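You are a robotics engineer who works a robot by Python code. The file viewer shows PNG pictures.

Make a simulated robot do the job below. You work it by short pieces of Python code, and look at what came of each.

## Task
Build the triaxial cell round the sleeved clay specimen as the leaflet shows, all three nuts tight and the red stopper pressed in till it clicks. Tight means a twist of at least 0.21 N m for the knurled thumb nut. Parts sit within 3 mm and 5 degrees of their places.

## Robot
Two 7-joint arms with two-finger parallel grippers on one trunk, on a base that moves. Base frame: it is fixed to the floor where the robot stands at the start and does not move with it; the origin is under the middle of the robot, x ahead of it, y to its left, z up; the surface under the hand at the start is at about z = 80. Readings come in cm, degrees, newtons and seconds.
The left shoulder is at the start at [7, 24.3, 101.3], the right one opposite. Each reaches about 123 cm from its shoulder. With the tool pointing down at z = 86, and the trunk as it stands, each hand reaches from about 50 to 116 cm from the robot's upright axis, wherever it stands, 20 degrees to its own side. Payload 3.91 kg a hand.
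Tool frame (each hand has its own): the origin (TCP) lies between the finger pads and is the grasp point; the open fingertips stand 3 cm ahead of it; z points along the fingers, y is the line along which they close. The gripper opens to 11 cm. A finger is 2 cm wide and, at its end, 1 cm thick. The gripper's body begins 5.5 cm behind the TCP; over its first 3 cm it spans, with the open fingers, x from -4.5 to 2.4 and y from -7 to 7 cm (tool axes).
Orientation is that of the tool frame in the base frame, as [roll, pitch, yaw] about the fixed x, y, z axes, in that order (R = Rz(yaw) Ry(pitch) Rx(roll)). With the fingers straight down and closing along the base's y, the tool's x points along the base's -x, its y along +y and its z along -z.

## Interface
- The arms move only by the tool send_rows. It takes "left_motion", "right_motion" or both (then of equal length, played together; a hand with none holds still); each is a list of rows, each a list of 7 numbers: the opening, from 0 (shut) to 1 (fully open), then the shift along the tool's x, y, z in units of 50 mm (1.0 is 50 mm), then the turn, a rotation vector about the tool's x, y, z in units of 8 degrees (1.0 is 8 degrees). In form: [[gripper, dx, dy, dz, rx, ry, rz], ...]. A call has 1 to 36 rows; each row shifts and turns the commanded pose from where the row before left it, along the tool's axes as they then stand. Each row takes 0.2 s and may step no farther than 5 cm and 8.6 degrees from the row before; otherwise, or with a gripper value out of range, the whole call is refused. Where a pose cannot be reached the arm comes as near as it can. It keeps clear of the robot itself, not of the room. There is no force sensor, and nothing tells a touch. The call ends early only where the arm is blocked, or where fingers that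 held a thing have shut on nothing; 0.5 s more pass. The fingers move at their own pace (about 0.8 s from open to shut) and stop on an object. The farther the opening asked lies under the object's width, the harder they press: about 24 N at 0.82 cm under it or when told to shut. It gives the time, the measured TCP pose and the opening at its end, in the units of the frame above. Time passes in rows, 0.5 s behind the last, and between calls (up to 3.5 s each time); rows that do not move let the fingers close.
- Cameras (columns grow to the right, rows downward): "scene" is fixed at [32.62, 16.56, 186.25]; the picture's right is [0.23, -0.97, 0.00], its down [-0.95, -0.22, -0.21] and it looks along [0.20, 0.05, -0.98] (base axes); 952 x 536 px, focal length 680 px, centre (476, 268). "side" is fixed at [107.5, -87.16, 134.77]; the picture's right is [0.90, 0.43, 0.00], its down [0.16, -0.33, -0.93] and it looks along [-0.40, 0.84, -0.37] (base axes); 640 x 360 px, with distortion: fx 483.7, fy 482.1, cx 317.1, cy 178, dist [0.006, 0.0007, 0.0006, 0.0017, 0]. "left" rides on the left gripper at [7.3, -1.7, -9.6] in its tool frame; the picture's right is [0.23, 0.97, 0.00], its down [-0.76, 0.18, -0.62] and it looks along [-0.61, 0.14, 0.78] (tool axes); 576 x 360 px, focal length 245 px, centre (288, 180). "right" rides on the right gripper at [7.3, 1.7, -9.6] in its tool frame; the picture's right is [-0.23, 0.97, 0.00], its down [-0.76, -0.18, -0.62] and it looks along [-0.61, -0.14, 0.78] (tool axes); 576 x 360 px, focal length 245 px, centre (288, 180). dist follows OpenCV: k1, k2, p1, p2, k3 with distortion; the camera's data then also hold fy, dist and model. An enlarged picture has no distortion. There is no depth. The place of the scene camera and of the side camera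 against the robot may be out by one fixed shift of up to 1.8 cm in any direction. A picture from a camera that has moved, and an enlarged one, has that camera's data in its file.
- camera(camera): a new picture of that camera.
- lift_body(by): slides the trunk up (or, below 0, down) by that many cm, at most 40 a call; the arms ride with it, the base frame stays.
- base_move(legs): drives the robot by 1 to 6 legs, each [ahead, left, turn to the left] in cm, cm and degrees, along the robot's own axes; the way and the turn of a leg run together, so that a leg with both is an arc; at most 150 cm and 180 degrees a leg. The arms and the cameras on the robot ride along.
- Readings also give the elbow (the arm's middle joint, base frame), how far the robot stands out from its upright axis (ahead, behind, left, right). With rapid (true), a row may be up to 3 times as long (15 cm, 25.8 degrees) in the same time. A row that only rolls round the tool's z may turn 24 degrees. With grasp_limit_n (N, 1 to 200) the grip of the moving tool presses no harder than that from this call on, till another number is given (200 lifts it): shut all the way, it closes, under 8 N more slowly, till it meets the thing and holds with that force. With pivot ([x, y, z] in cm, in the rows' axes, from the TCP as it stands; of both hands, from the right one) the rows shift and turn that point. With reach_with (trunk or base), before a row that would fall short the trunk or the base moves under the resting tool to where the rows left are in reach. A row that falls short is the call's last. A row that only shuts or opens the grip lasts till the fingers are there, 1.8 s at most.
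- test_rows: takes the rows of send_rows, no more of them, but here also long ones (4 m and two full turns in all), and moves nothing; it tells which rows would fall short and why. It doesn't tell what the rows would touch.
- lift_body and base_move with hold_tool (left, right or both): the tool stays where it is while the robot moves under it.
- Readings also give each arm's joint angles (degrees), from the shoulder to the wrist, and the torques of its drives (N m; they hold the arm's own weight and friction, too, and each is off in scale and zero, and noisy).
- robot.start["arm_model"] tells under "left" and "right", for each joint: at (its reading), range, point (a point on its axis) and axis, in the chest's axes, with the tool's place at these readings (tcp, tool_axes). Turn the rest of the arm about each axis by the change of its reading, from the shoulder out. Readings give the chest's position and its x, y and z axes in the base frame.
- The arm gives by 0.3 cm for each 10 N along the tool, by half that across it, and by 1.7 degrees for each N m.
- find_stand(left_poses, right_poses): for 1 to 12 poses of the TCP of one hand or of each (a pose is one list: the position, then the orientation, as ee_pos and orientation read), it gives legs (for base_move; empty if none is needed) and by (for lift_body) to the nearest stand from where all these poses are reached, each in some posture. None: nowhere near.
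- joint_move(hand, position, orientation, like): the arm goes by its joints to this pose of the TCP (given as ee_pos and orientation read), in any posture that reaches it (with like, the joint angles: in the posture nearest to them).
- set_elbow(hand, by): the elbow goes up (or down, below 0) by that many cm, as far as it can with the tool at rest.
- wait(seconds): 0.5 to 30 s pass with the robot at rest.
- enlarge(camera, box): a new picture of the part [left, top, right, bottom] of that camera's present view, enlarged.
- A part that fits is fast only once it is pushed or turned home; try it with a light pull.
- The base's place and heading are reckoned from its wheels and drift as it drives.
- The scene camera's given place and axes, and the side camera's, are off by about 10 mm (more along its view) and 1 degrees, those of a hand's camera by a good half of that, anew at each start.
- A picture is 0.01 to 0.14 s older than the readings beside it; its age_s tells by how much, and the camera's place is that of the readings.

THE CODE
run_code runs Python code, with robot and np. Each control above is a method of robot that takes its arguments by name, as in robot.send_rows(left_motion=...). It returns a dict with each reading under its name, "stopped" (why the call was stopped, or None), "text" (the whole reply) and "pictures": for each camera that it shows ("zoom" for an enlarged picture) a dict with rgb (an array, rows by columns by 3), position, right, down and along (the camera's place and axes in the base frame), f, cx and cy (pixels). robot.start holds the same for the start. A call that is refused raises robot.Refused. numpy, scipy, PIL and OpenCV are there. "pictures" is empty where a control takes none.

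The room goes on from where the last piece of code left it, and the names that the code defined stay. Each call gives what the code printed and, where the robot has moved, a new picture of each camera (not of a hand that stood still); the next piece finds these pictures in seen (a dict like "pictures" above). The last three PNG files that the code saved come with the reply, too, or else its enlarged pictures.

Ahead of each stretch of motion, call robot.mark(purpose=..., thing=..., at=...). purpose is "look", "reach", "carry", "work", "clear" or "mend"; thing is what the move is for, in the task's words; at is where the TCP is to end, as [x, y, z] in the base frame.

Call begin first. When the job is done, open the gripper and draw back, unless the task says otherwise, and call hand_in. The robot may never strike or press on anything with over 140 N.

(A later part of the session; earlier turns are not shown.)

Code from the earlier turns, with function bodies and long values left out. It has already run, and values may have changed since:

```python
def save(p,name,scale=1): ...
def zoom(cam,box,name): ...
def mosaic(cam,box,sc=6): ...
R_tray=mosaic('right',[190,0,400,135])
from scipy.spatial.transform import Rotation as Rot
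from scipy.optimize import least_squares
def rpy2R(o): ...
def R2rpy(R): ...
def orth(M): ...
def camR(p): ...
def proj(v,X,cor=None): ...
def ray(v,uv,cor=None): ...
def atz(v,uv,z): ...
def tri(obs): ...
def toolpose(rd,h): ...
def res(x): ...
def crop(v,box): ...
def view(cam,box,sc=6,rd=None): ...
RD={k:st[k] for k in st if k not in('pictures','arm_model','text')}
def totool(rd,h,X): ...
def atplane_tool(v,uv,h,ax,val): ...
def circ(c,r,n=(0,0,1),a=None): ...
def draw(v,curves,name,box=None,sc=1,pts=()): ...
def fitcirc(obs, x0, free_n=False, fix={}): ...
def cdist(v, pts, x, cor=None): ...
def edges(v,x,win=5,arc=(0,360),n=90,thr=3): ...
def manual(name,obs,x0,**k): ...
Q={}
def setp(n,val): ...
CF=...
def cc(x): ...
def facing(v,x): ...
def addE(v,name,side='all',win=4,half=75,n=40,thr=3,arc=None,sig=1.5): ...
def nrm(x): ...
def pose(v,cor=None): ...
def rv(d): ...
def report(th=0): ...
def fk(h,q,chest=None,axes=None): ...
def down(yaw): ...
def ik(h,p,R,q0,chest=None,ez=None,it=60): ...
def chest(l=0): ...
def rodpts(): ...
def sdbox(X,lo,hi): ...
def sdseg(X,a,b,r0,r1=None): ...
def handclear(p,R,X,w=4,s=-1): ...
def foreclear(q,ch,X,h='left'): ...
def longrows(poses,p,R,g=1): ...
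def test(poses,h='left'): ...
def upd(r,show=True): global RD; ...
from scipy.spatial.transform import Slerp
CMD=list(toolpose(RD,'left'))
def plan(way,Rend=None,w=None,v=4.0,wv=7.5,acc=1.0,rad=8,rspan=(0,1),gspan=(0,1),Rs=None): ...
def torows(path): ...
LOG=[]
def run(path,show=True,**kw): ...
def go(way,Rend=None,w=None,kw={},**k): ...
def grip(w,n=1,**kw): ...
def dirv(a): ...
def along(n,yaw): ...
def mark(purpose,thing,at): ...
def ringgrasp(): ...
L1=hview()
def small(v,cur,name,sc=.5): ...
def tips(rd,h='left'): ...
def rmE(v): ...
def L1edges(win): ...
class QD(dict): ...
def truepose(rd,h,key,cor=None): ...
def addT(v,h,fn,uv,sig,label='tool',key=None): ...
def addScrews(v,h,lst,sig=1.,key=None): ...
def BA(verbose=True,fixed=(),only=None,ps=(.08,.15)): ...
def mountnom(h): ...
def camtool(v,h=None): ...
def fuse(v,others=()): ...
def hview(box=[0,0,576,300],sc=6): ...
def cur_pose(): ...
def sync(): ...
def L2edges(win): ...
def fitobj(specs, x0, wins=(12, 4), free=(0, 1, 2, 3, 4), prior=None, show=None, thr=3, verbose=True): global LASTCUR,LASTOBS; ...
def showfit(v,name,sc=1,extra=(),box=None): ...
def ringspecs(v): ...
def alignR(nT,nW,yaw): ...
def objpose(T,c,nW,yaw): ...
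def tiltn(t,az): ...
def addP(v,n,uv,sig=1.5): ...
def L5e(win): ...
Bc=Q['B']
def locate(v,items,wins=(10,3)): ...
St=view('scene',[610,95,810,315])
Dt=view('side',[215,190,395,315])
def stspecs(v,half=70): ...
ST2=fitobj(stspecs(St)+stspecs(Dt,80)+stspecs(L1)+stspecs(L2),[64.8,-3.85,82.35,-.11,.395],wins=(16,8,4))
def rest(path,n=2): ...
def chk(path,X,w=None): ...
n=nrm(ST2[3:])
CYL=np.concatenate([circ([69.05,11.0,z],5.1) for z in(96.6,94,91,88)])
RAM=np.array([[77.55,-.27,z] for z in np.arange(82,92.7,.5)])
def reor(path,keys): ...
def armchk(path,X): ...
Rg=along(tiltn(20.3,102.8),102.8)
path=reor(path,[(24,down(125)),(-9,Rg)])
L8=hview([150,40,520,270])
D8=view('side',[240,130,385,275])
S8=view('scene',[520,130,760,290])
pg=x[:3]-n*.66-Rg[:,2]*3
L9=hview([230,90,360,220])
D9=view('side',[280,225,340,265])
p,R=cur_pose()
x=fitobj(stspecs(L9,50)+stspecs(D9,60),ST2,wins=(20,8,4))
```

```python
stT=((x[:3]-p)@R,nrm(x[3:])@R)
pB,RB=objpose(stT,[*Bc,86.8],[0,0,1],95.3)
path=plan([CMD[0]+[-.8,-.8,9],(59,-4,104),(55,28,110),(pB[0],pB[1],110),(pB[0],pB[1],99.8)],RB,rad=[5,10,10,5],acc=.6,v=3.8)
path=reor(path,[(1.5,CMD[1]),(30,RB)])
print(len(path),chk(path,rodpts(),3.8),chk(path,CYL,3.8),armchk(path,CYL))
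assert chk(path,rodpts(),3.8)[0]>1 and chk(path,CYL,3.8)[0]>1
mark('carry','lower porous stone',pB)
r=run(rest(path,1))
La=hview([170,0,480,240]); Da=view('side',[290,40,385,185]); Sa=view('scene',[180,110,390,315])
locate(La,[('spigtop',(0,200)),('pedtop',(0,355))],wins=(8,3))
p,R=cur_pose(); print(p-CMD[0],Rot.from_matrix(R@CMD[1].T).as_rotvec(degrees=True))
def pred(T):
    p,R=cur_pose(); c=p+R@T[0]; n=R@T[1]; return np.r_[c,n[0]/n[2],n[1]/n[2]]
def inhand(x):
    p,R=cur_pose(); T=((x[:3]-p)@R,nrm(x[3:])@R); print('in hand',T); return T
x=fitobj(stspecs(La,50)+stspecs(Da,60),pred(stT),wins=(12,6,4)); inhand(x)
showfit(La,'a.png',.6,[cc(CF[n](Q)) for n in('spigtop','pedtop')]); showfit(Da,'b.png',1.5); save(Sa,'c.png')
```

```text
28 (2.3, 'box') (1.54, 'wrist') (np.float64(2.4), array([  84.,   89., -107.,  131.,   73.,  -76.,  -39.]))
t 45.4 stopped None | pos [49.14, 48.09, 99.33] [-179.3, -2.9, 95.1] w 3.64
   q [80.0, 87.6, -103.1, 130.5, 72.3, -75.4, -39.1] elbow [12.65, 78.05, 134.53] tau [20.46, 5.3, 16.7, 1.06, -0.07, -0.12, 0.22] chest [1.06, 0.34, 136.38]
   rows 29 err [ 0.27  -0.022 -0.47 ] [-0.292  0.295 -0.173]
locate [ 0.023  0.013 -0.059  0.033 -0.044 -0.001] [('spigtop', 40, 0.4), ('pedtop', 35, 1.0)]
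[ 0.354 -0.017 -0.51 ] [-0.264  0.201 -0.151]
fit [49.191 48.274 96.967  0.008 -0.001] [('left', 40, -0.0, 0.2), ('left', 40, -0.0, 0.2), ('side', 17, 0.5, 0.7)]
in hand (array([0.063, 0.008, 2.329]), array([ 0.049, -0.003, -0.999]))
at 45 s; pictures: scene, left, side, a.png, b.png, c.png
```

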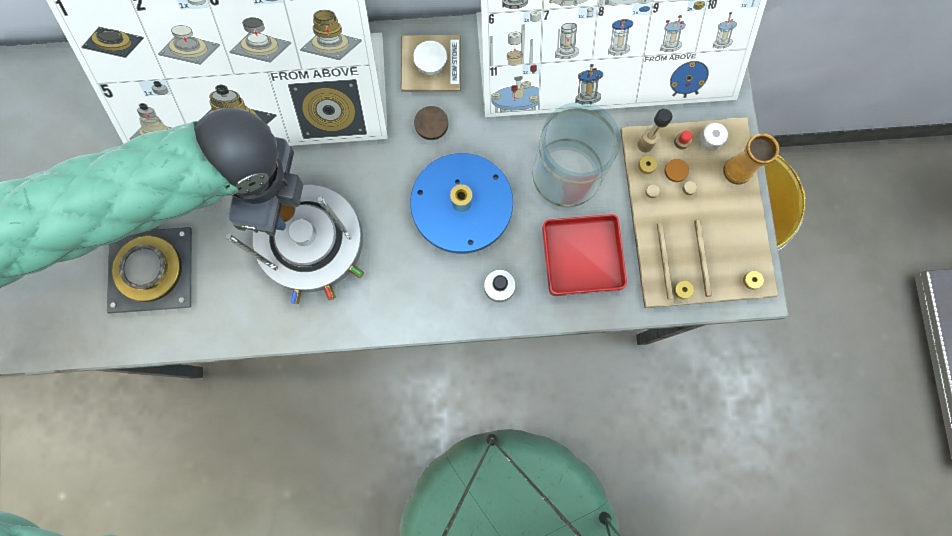

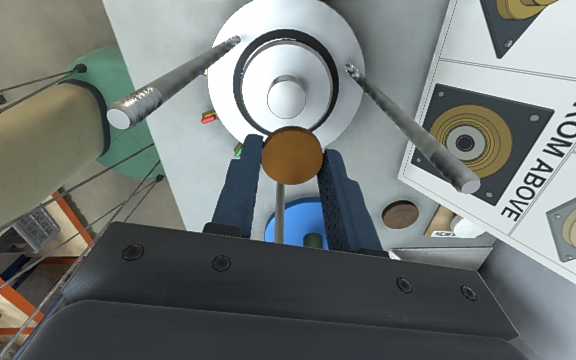

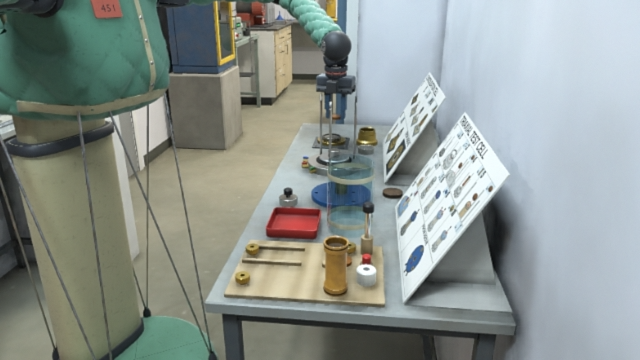

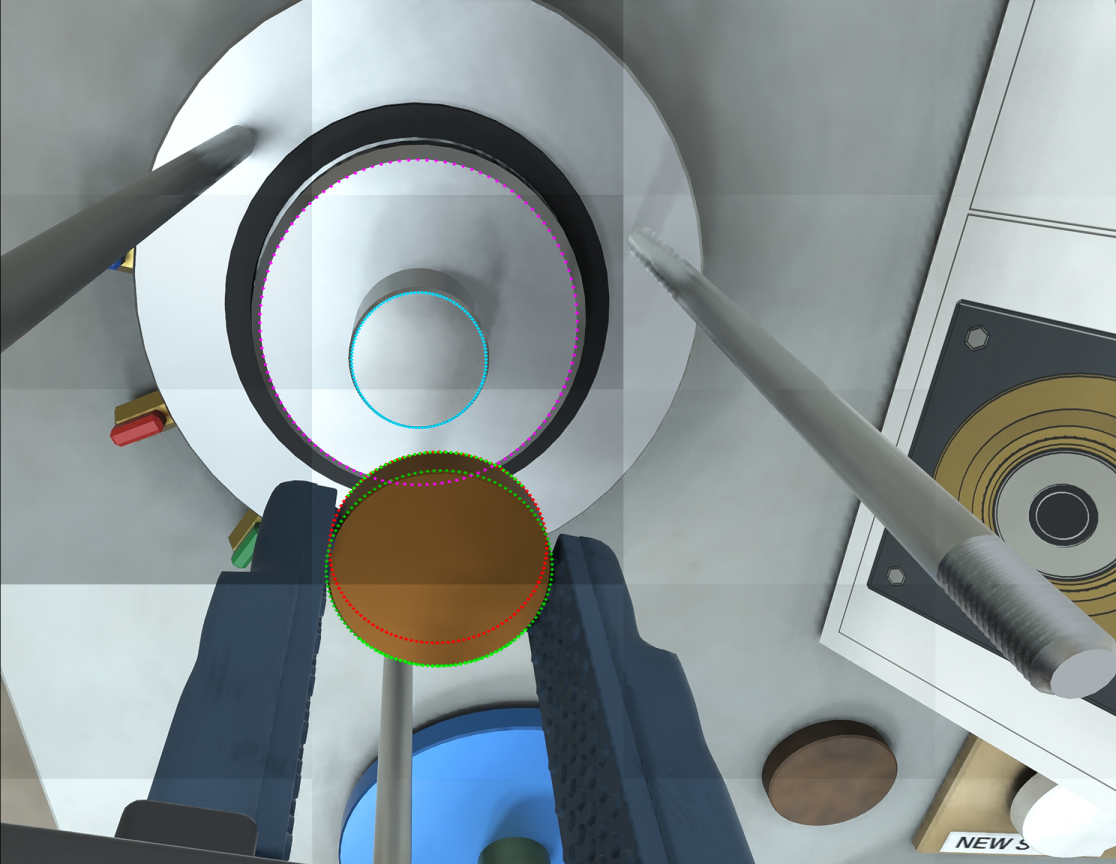

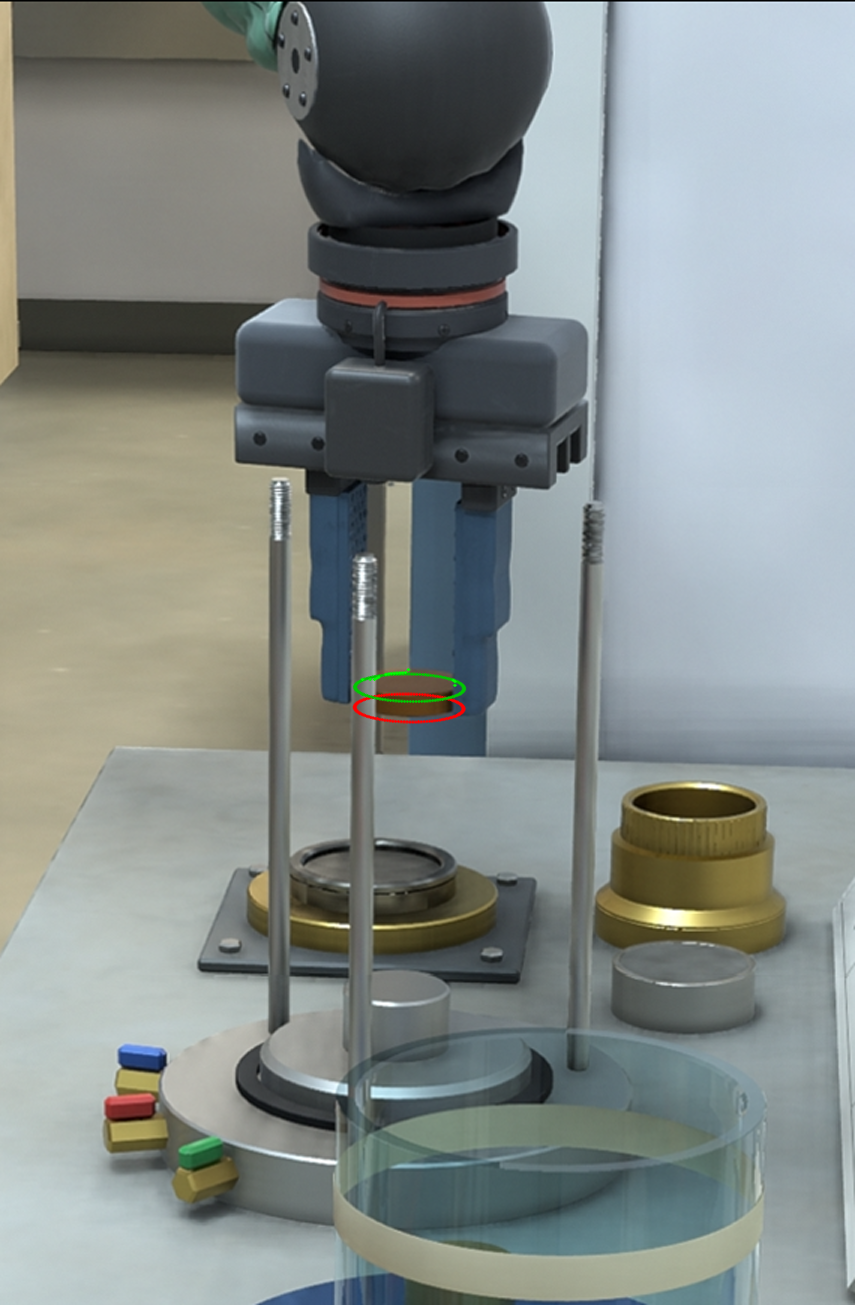

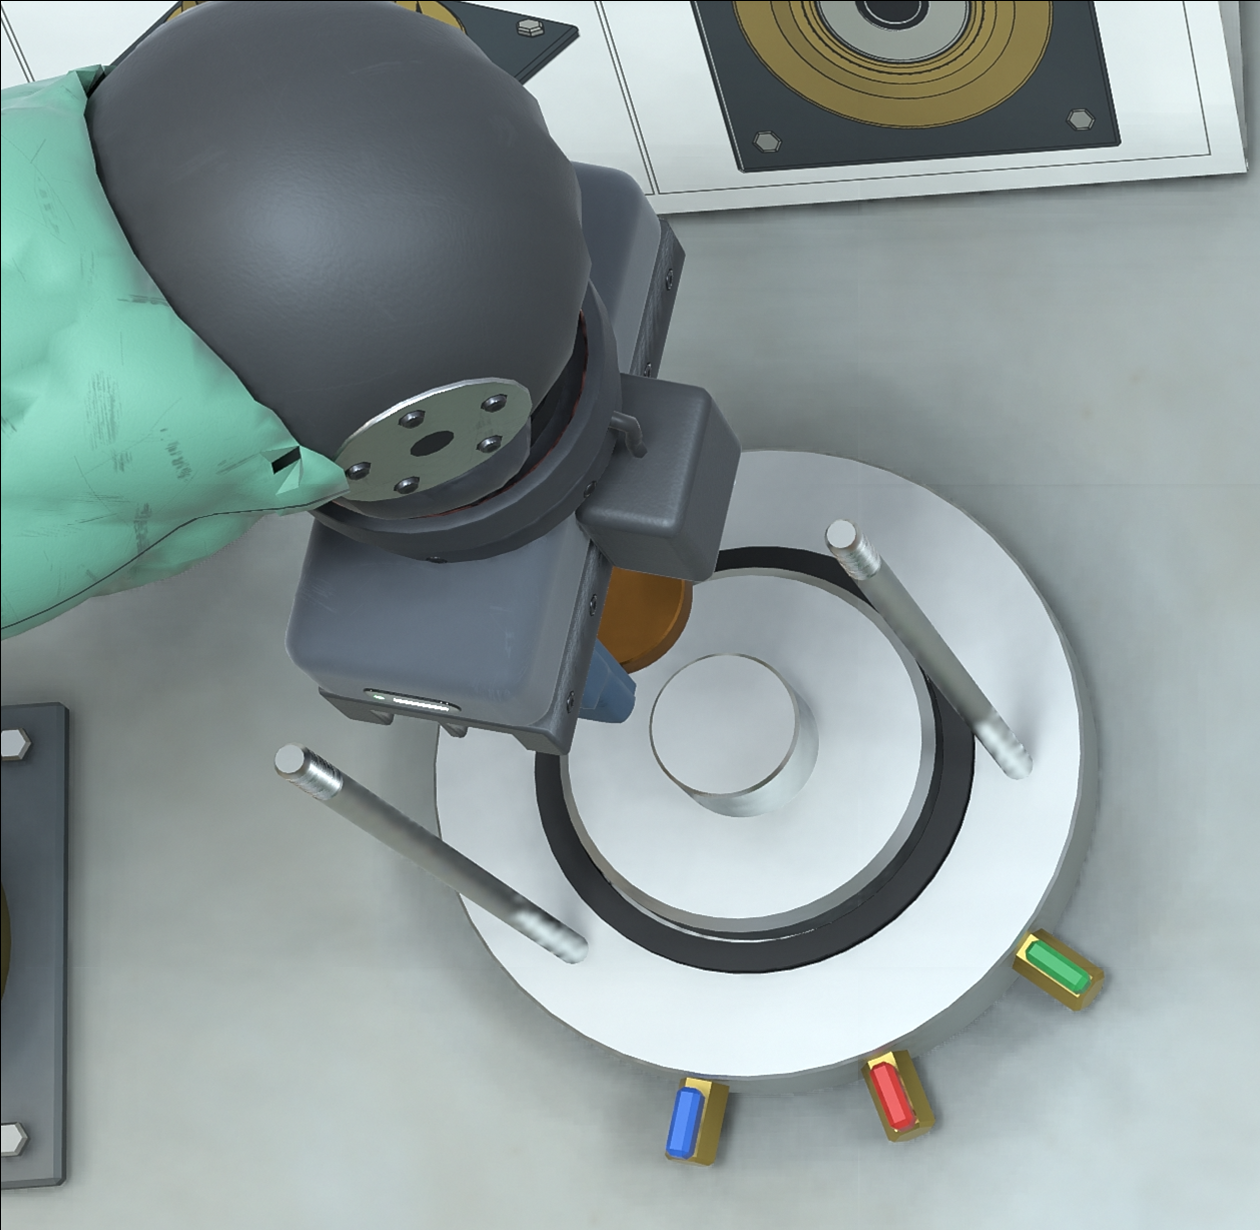

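```python
SY={1:([0.257,-0.327,0.11],[0.231,0.06,0.256]),4:([-0.225,0.163,-0.181],[-0.293,0.049,0.07]),5:([0.039,-0.121,0.042],[0.214,-0.457,-0.37]),6:([-0.028,0.185,0.106],[-0.439,-0.011,0.069]),8:([0.01,-0.228,-0.139],[0.284,0.203,0.036]),9:([0.078,0.194,0.16],[0.264,-0.175,0.358])}
def T4(p,R): T=np.eye(4); T[:3,:3]=R; T[:3,3]=p; return T
prev=(np.array([63.81,50.66,109.86]),rpy2R([-179.9,-0.2,179.9])); D=np.eye(4); CH=[]
for i,(p,R,rd) in enumerate(LOG):
    s=prev
    if i in SY: s=(prev[0]+SY[i][0],rv(SY[i][1])@prev[1])
    D=D@np.linalg.inv(T4(*s))@T4(p,R); CH.append((D.copy(),rd)); prev=(p,R)
def chainres(y):
    C0=T4(np.array([63.81,50.66,109.86])+y[:3],rv(y[3:])@down(180))
    return np.array([np.r_[np.array(rd['left_ee_pos'])-(C0@D)[:3,3],Rot.from_matrix(rpy2R(rd['left_orientation'])@(C0@D)[:3,:3].T).as_rotvec(degrees=True)] for D,rd in CH]),C0
s=least_squares(lambda y:(chainres(y)[0]/[.1,.1,.1,.25,.25,.25]).ravel(),np.zeros(6)); print(s.x); E,C0=chainres(s.x); print(E); print(E.std(0))
Cn=C0@CH[-1][0]; print(Cn[:3,3]-CMD[0],Rot.from_matrix(Cn[:3,:3]@CMD[1].T).as_rotvec(degrees=True))
```

```text
[-0.229 -0.194  0.033 -0.098 -0.054  0.06 ]
[[ 0.125 -0.073 -0.002  0.175  0.318  0.185]
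 [-0.078 -0.021  0.029 -0.057  0.184 -0.153]
 [-0.018 -0.151  0.089  0.346  0.05  -0.17 ]
 [-0.05   0.009 -0.131 -0.084  0.267  0.096]
 [-0.09  -0.047 -0.027  0.141 -0.013 -0.235]
 [-0.077  0.185  0.108 -0.283 -0.067 -0.206]
 [ 0.163  0.044  0.045  0.096  0.143 -0.114]
 [-0.077 -0.066 -0.135  0.079  0.003 -0.119]
 [-0.016  0.06   0.065  0.329 -0.018  0.171]
 [ 0.071  0.068  0.094  0.104 -0.304  0.031]
 [ 0.021  0.088  0.044 -0.014 -0.234  0.196]
 [ 0.027 -0.097 -0.179 -0.032  0.218  0.087]]
[0.08  0.09  0.094 0.169 0.183 0.156]
[ 0.243  0.075 -0.291] [-0.259  0.077 -0.26 ]
at 45 s; pictures: none, as the robot has not moved
```

```python
CMD[0],CMD[1]=Cn[:3,3].copy(),Cn[:3,:3].copy()
HIST=[((C0@D)[:3,3],(C0@D)[:3,:3],rd) for D,rd in CH]; LOG[:]=HIST
def recal(skip=()):
    L=[l for i,l in enumerate(LOG) if i not in skip]; c=np.array([55,20,90.])
    def f(y):
        E=rv(y[3:]); return np.array([np.r_[np.array(rd['left_ee_pos'])-(c+y[:3]+E@(p-c)),Rot.from_matrix(rpy2R(rd['left_orientation'])@(E@R).T).as_rotvec(degrees=True)] for p,R,rd in L])
    s=least_squares(lambda y:(f(y)/[.09,.09,.09,.18,.18,.18]).ravel(),np.zeros(6),loss='soft_l1'); print('recal',s.x,f(s.x).std(0)); return s.x
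addP(La,'rod1',(1083/.6,673/.6),3)
addScrews(Da,'left',[(-1,-2,(260/1.5,439/1.5)),(-1,-1,(318/1.5,443/1.5)),(-1,1,(461/1.5,455.5/1.5)),(-1,2,(521.5/1.5,461/1.5))],1.,La['key'])
addScrews(Sa,'left',[(-1,-2,(571,702)),(-1,-1,(593,605)),(-1,2,(670,279))],2.,La['key'])
BA(['B','spigtop','pedtop','p_rod1','p_rod2','p_rod3'],ps=(.05,.1))
stT=inhand(fitobj(stspecs(La,50)+[(Sa,-.76,1.885,(200,280)),(Da,-.76,1.885,(-100,-30))],pred(stT),wins=(8,4)))
Bc=Q['B']; pB,RB=objpose(stT,[*Bc,Q['pedtop'][0]+.8+.4],[0,0,1],95.3)
path=plan([pB],RB,v=2,acc=.45); print(chk(path,rodpts(),3.8),armchk(path,rodpts()))
r=run(rest(path,2))
Lb=hview([170,30,420,240]); Db=view('side',[300,120,370,180]); Sb=view('scene',[240,170,380,300])
locate(Lb,[('spigtop',(20,180))],wins=(10,3))
x=fitobj(stspecs(Lb,50)+[(Db,-.76,1.885,(-100,-30))],pred(stT),wins=(8,4)); inhand(x); print(Bc)
showfit(Lb,'a.png',.7,[cc(CF[n](Q)) for n in('spigtop','pedtop')]); showfit(Db,'b.png',3); save(Sb,'c.png')
```

```text
BA 7.6 s cost 121.74316253837006
scene [-0.118  1.826 -0.068 -0.76  -0.241 -1.326]
side [-0.676  0.232  0.588  0.045  0.303  0.15 ]
left [-0.253 -0.368 -0.746  0.209  0.141  0.378]
right [-0.291  0.398  1.28   0.19   0.214 -0.235]
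v1 [ 0.002 -0.043  0.047  0.045  0.044 -0.053]
v0 [-0.04   0.029 -0.02   0.052 -0.046  0.013]
r0 [-0.021 -0.016  0.026 -0.006  0.009  0.056]
v2 [ 0.011  0.071 -0.058  0.028 -0.001 -0.018]
v5 [ 0.006 -0.023  0.014 -0.013 -0.012  0.001]
v6 [-0.008 -0.064 -0.019  0.007 -0.023 -0.01 ]
v8 [ 0.039  0.029  0.008 -0.013  0.048  0.021]
v11 [ 0.013  0.019 -0.003 -0.03  -0.006 -0.022]
B [48.83  48.266]
spigtop [83.795  4.547]
pedtop [85.994  1.805]
p_rod1 [ 54.205  52.453 102.961]
p_rod2 [ 50.35   41.641 102.962]
p_rod3 [ 42.792  51.403 102.96 ]
fit [49.162 48.328 97.149  0.018 -0.029] [('left', 40, -0.3, 0.4), ('left', 40, -0.2, 0.4), ('scene', 35, 0.0, 0.2), ('side', 40, -0.3, 0.3)]
in hand (array([ 0.121, -0.008,  2.206]), array([ 0.019,  0.004, -1.   ]))
(1.14, 'body') (np.float64(3.0), array([  74.,   84., -109.,  126.,   66.,  -64.,  -37.]))
t 47.9 stopped None | pos [48.74, 48.16, 89.71] [179.7, -1.4, 95.5] w 3.64
   q [78.3, 83.7, -113.1, 125.7, 65.3, -64.0, -36.0] elbow [15.62, 77.53, 132.96] tau [22.95, 7.44, 16.12, 2.97, 0.0, -0.03, 0.15] chest [1.13, 0.42, 136.32]
   rows 12 err [-0.104  0.058  0.312] [ 0.293 -0.047  0.196]
locate [ 0.002  0.009 -0.033 -0.004  0.001 -0.   ] [('spigtop', 40, 0.3)]
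fit [48.822 48.232 87.341 -0.011  0.019] [('left', 38, -0.2, 0.4), ('left', 39, -0.2, 0.2), ('side', 38, -0.4, 0.6)]
in hand (array([ 0.087, -0.004,  2.291]), array([ 0.043, -0.005, -0.999]))
[48.83  48.266]
at 48 s; pictures: scene, left, side, a.png, b.png, c.png
```

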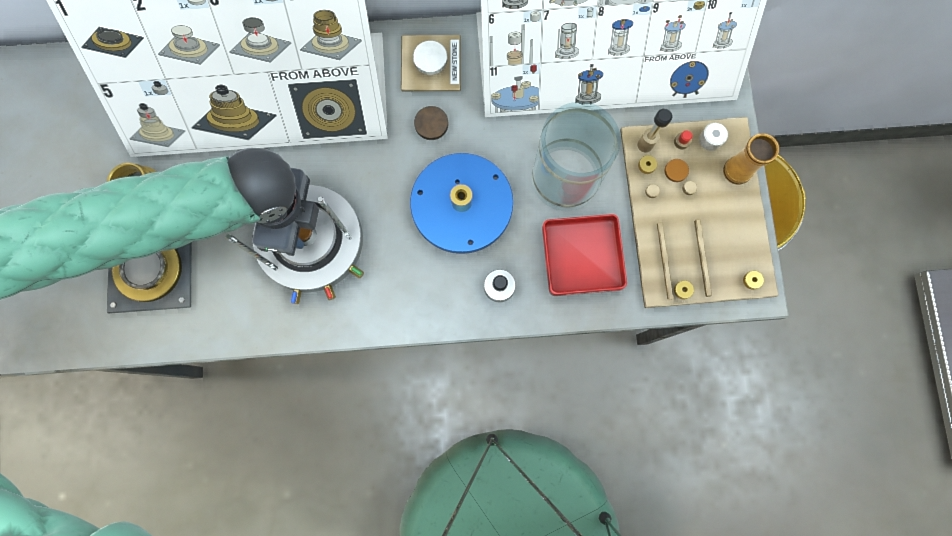

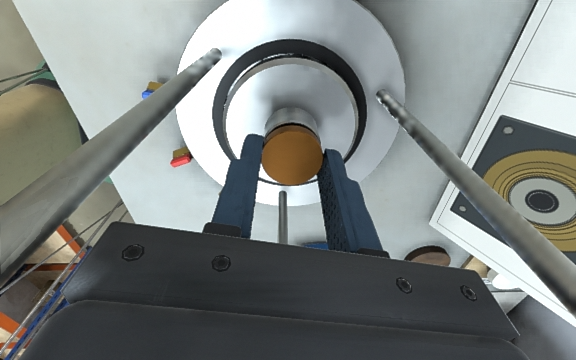

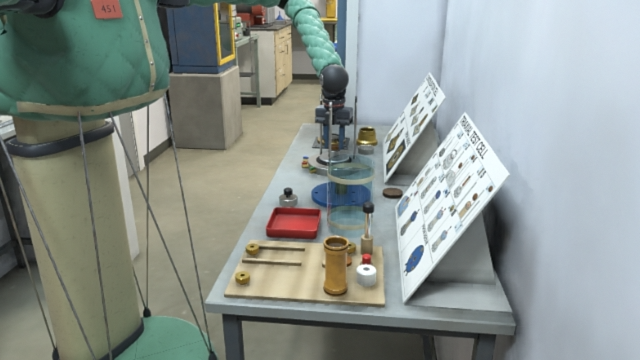

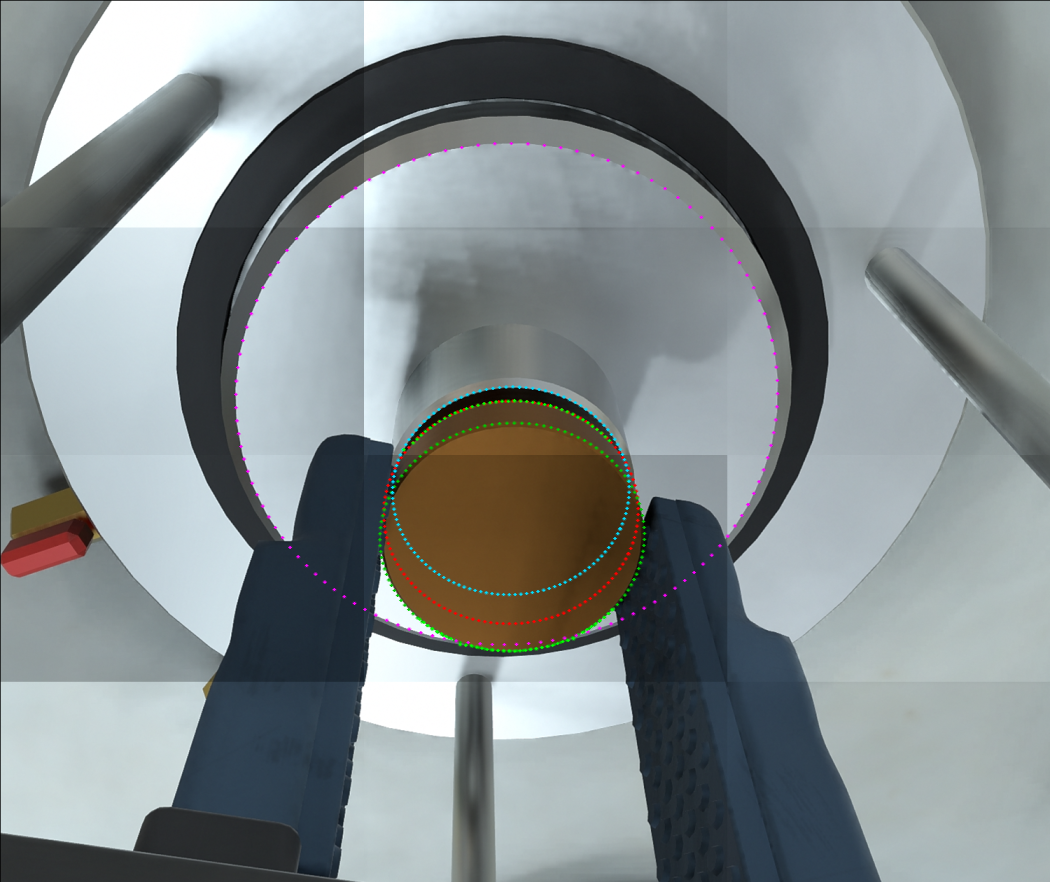

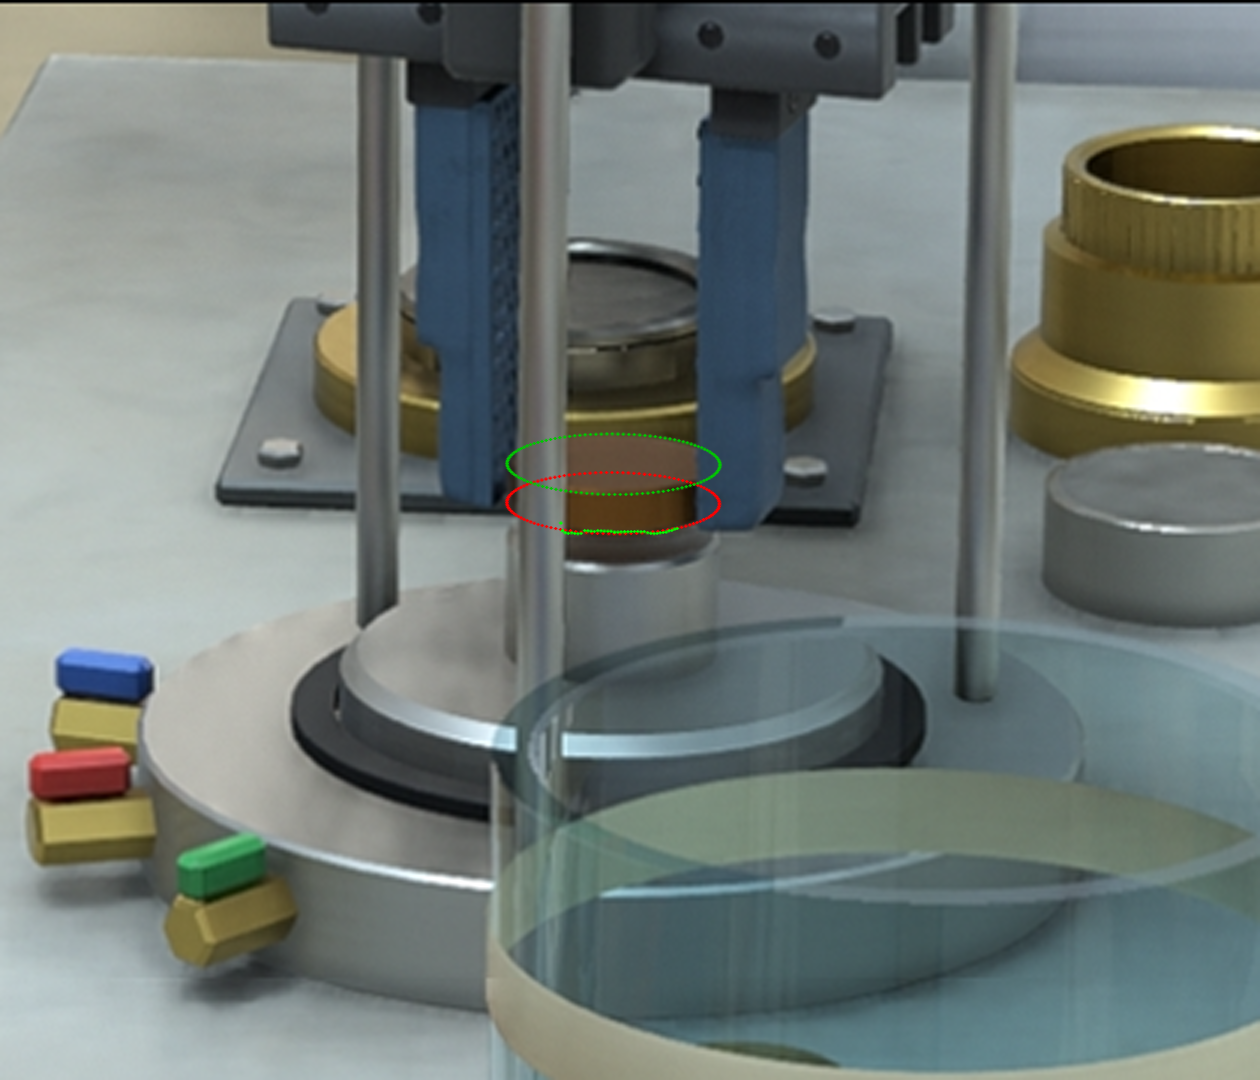

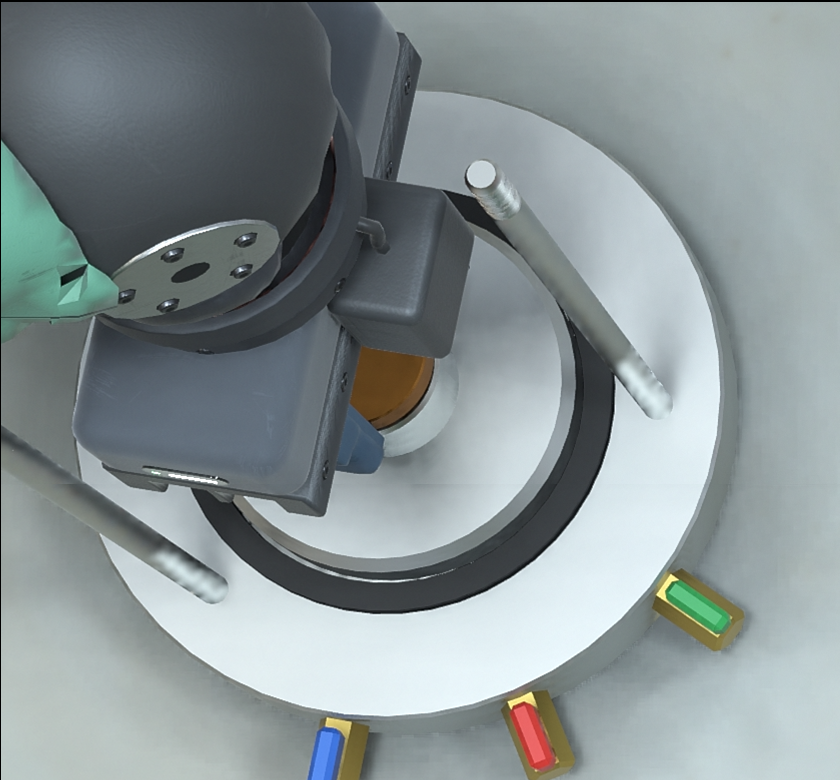

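```python
def delta(x,c,n=(0,0,1),kb=0.):
    a=nrm(x[3:]); n=np.array(n,float); cr=np.cross(a,n); s=np.linalg.norm(cr)
    E=rv(cr/s*np.degrees(np.arctan2(s,a@n))) if s>1e-9 else np.eye(3)
    b=cur_pose()[0]-CMD[0]
    return np.array(c,float)+E@(CMD[0]-x[:3])+kb*b,E@CMD[1]
print(cur_pose()[0]-CMD[0])
x=np.array([48.822,48.235,87.35,-.009,.022])
pB,RB=delta(x,[*Bc,86.8],kb=.3)
r=run(rest(plan([pB],RB,v=.25,acc=.12),2))
Lc=hview([200,40,400,220]); Dc=view('side',[305,125,360,170]); Sc=view('scene',[270,200,340,265])
locate(Lc,[('spigtop',(20,180))],wins=(10,3)); print(cur_pose()[0]-CMD[0])
x=fitobj(stspecs(Lc,50)+[(Sc,-.04,1.885,(200,280))],pred((np.array([.08,0,2.3]),np.array([.046,-.004,-.999]))),wins=(8,4),free=(0,1,2)); inhand(x); print(Bc)
showfit(Lc,'a.png',.8,[cc(CF[n](Q)) for n in('spigtop','pedtop')]); showfit(Dc,'b.png',3); showfit(Sc,'c.png',2.5)
```

```text
[-0.016 -0.011  0.231]
t 49.4 stopped None | pos [48.75, 48.23, 89.11] [-179.9, -2.4, 95.5] w 3.64
   q [77.8, 83.0, -113.2, 125.3, 64.6, -64.7, -35.3] elbow [16.39, 77.51, 132.46] tau [22.1, 8.25, 14.28, 1.48, -0.08, -0.04, 0.17] chest [1.12, 0.38, 136.33]
   rows 7 err [-0.116  0.145  0.196] [-0.008 -0.073  0.207]
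locate [ 0.06  -0.006 -0.047 -0.009 -0.013 -0.   ] [('spigtop', 40, 0.2)]
[-0.02   0.06   0.195]
fit [48.835 48.304 86.779 -0.003  0.004] [('left', 40, -0.3, 0.3), ('left', 40, -0.3, 0.3), ('scene', 22, -0.7, 0.7)]
in hand (array([0.063, 0.007, 2.335]), array([ 0.046, -0.004, -0.999]))
[48.83  48.266]
at 49 s; pictures: scene, left, side, a.png, b.png, c.png
```

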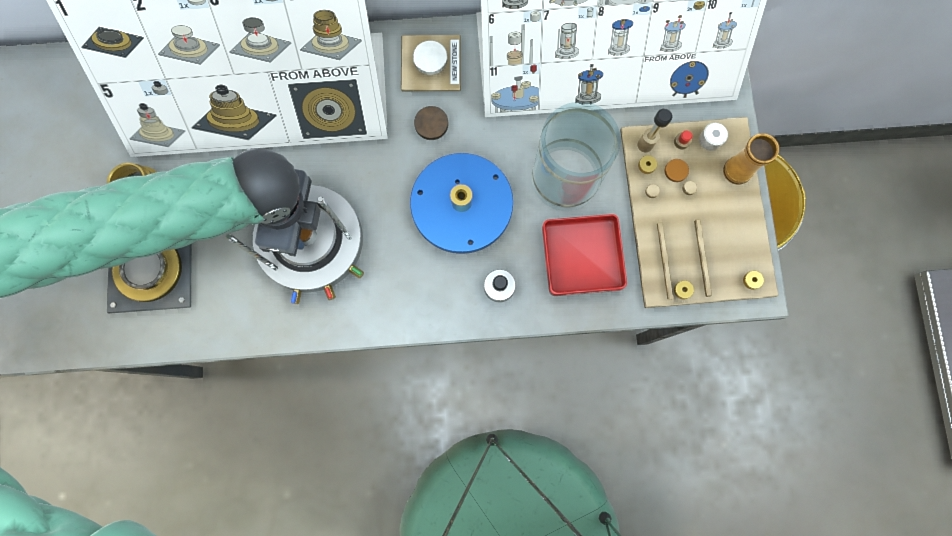

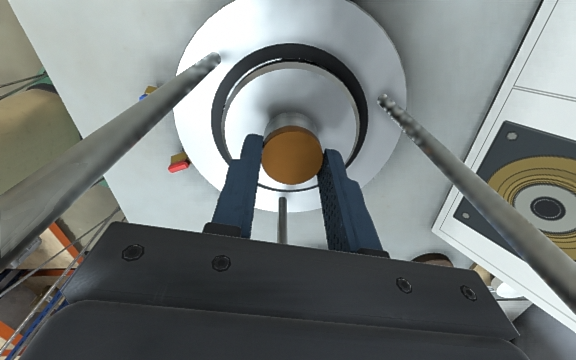

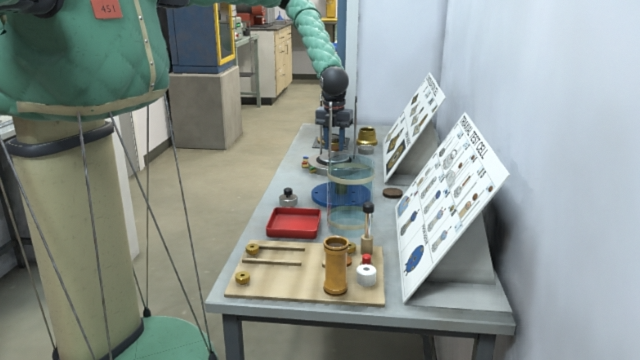

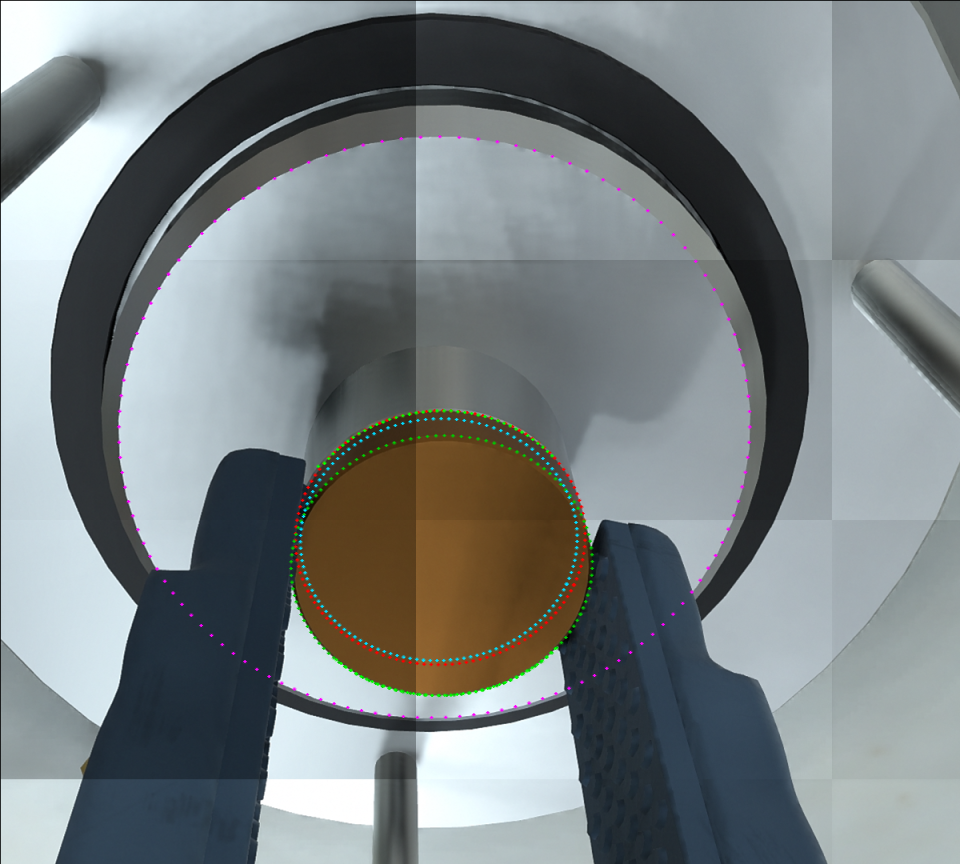

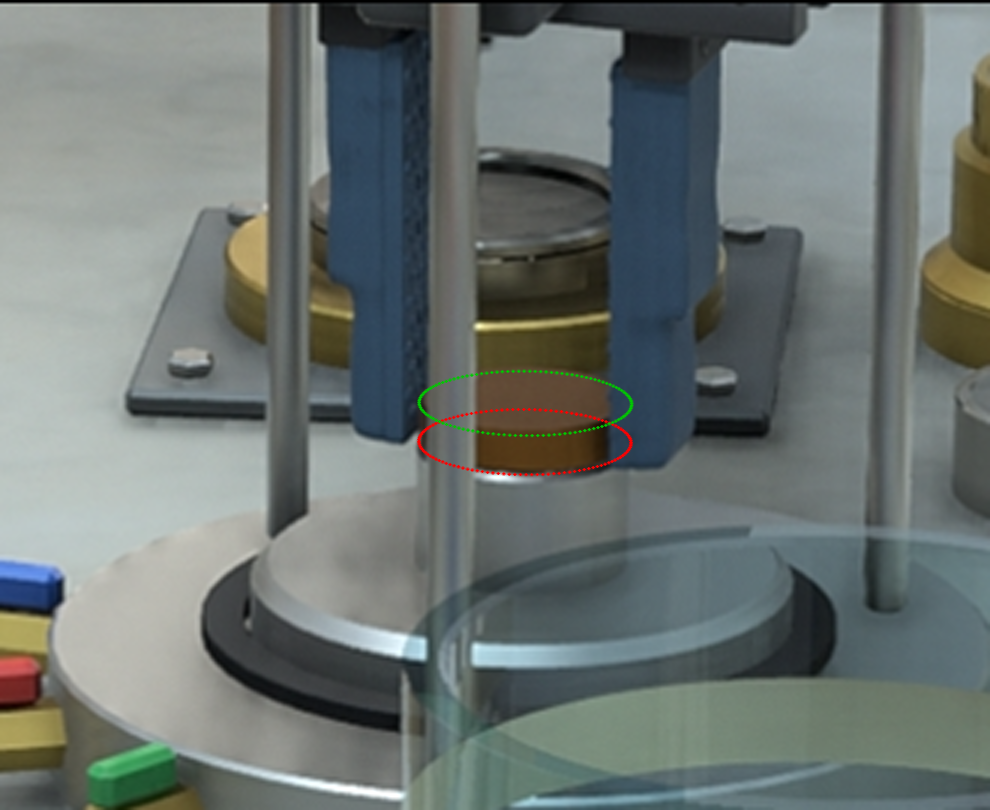

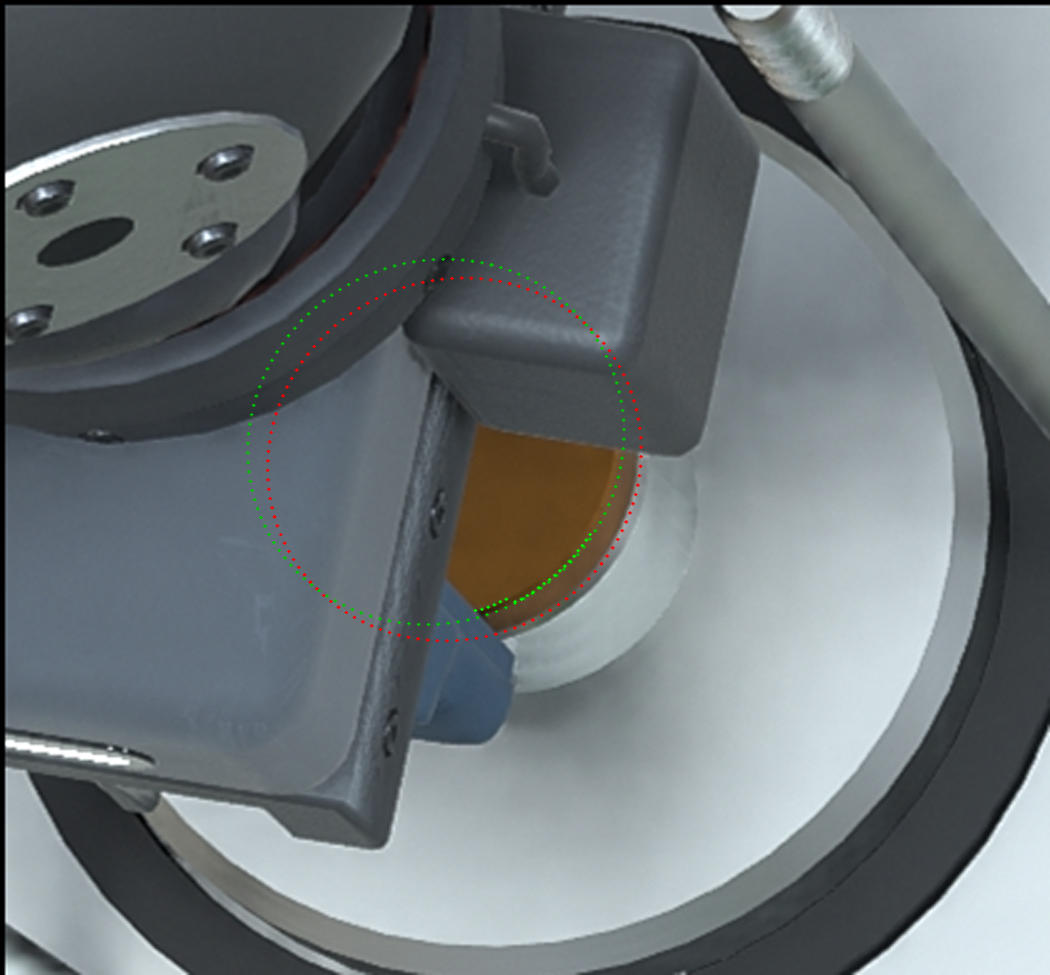

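```python
mark('clear','lower porous stone',[CMD[0][0],CMD[0][1],108])
r=grip(5.6)
Lc2=hview([200,40,400,220]); locate(Lc2,[('spigtop',(20,180))],wins=(10,3))
x=fitobj(stspecs(Lc2,80),[*Bc,86.8,0,0],wins=(8,4),free=(0,1,2)); STP=x.copy()
def fitr(obs,x0,wins=(8,3),free=(0,1,2,3),thr=3):
    x=np.r_[np.array(x0,float),0,0][:6]; free=list(free)
    for win in wins:
        ob=[]
        for v,side,*h in obs:
            half=h[0] if h else 70; a=facing(v,x)
            arc={'all':(0,355),'near':(a-half,a+half),'far':(a+180-half,a+180+half)}[side] if isinstance(side,str) else side
            pts=edges(v,x,win,arc,40,thr)
            if len(pts)>3: ob.append((v,pts))
        def res(y):
            z=x.copy(); z[free]=y; return np.concatenate([cdist(v,pts,z) for v,pts in ob])
        s=least_squares(res,x[free],loss='soft_l1'); s=least_squares(res,s.x,loss='cauchy'); x[free]=s.x
    print(x[:4],[(len(pts),round(float(np.median(np.abs(cdist(v,pts,x)))),2)) for v,pts in ob]); return x
a1=fitr([(St,'far',50),(Dt,'far',60),(R_tray,'far',50)],[76.8,-15.6,91.3,2.25])
a2=fitr([(St,'all'),(Dt,'all'),(R_tray,'all')],[76.8,-15.6,91.2,1.93])
a3=fitr([(St,'near',50),(Dt,'near',60),(L1,'near',50)],[76.8,-15.6,80.95,2.25])
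a4=fitr([(St,'far',50),(Dt,'far',40),(R_tray,'far',50)],[76.8,-15.6,89.9,1.93])
cur=[cc(a) for a in(a1,a2,a3,a4)]
draw(St,cur,'a.png',box=[660,210,1040,560],sc=3); draw(Dt,cur,'b.png',box=[630,260,830,660],sc=3); draw(R_tray,cur,'c.png',box=[280,390,530,730],sc=3)
```

```text
t 50.0 stopped None | pos [48.81, 48.18, 88.92] [-179.8, -2.4, 95.6] w 5.66
   q [77.8, 82.9, -113.2, 125.2, 64.7, -64.7, -35.3] elbow [16.54, 77.31, 132.41] tau [23.22, 7.36, 16.23, 2.98, -0.16, 0.11, 0.17] chest [1.15, 0.43, 136.31]
   rows 1 err [-0.056  0.095  0.006] [-0.017  0.027  0.311]
locate [-0.008  0.002  0.01   0.003 -0.     0.   ] [('spigtop', 40, 0.3)]
fit [48.842 48.293 86.732  0.     0.   ] [('left', 40, -0.0, 0.0), ('left', 40, -0.0, 0.3)]
[ 76.802 -15.646  91.362   2.218] [(40, 0.06), (40, 0.24), (40, 0.13)]
[ 76.783 -15.63   91.193   1.949] [(40, 0.23), (40, 0.18), (40, 0.2)]
[ 76.711 -15.516  80.58    1.859] [(26, 1.26), (35, 0.56), (33, 0.82)]
[ 76.902 -15.707  89.829   1.872] [(40, 0.27), (36, 0.61), (40, 0.49)]
at 50 s; pictures: scene, left, side, a.png, b.png, c.png
```

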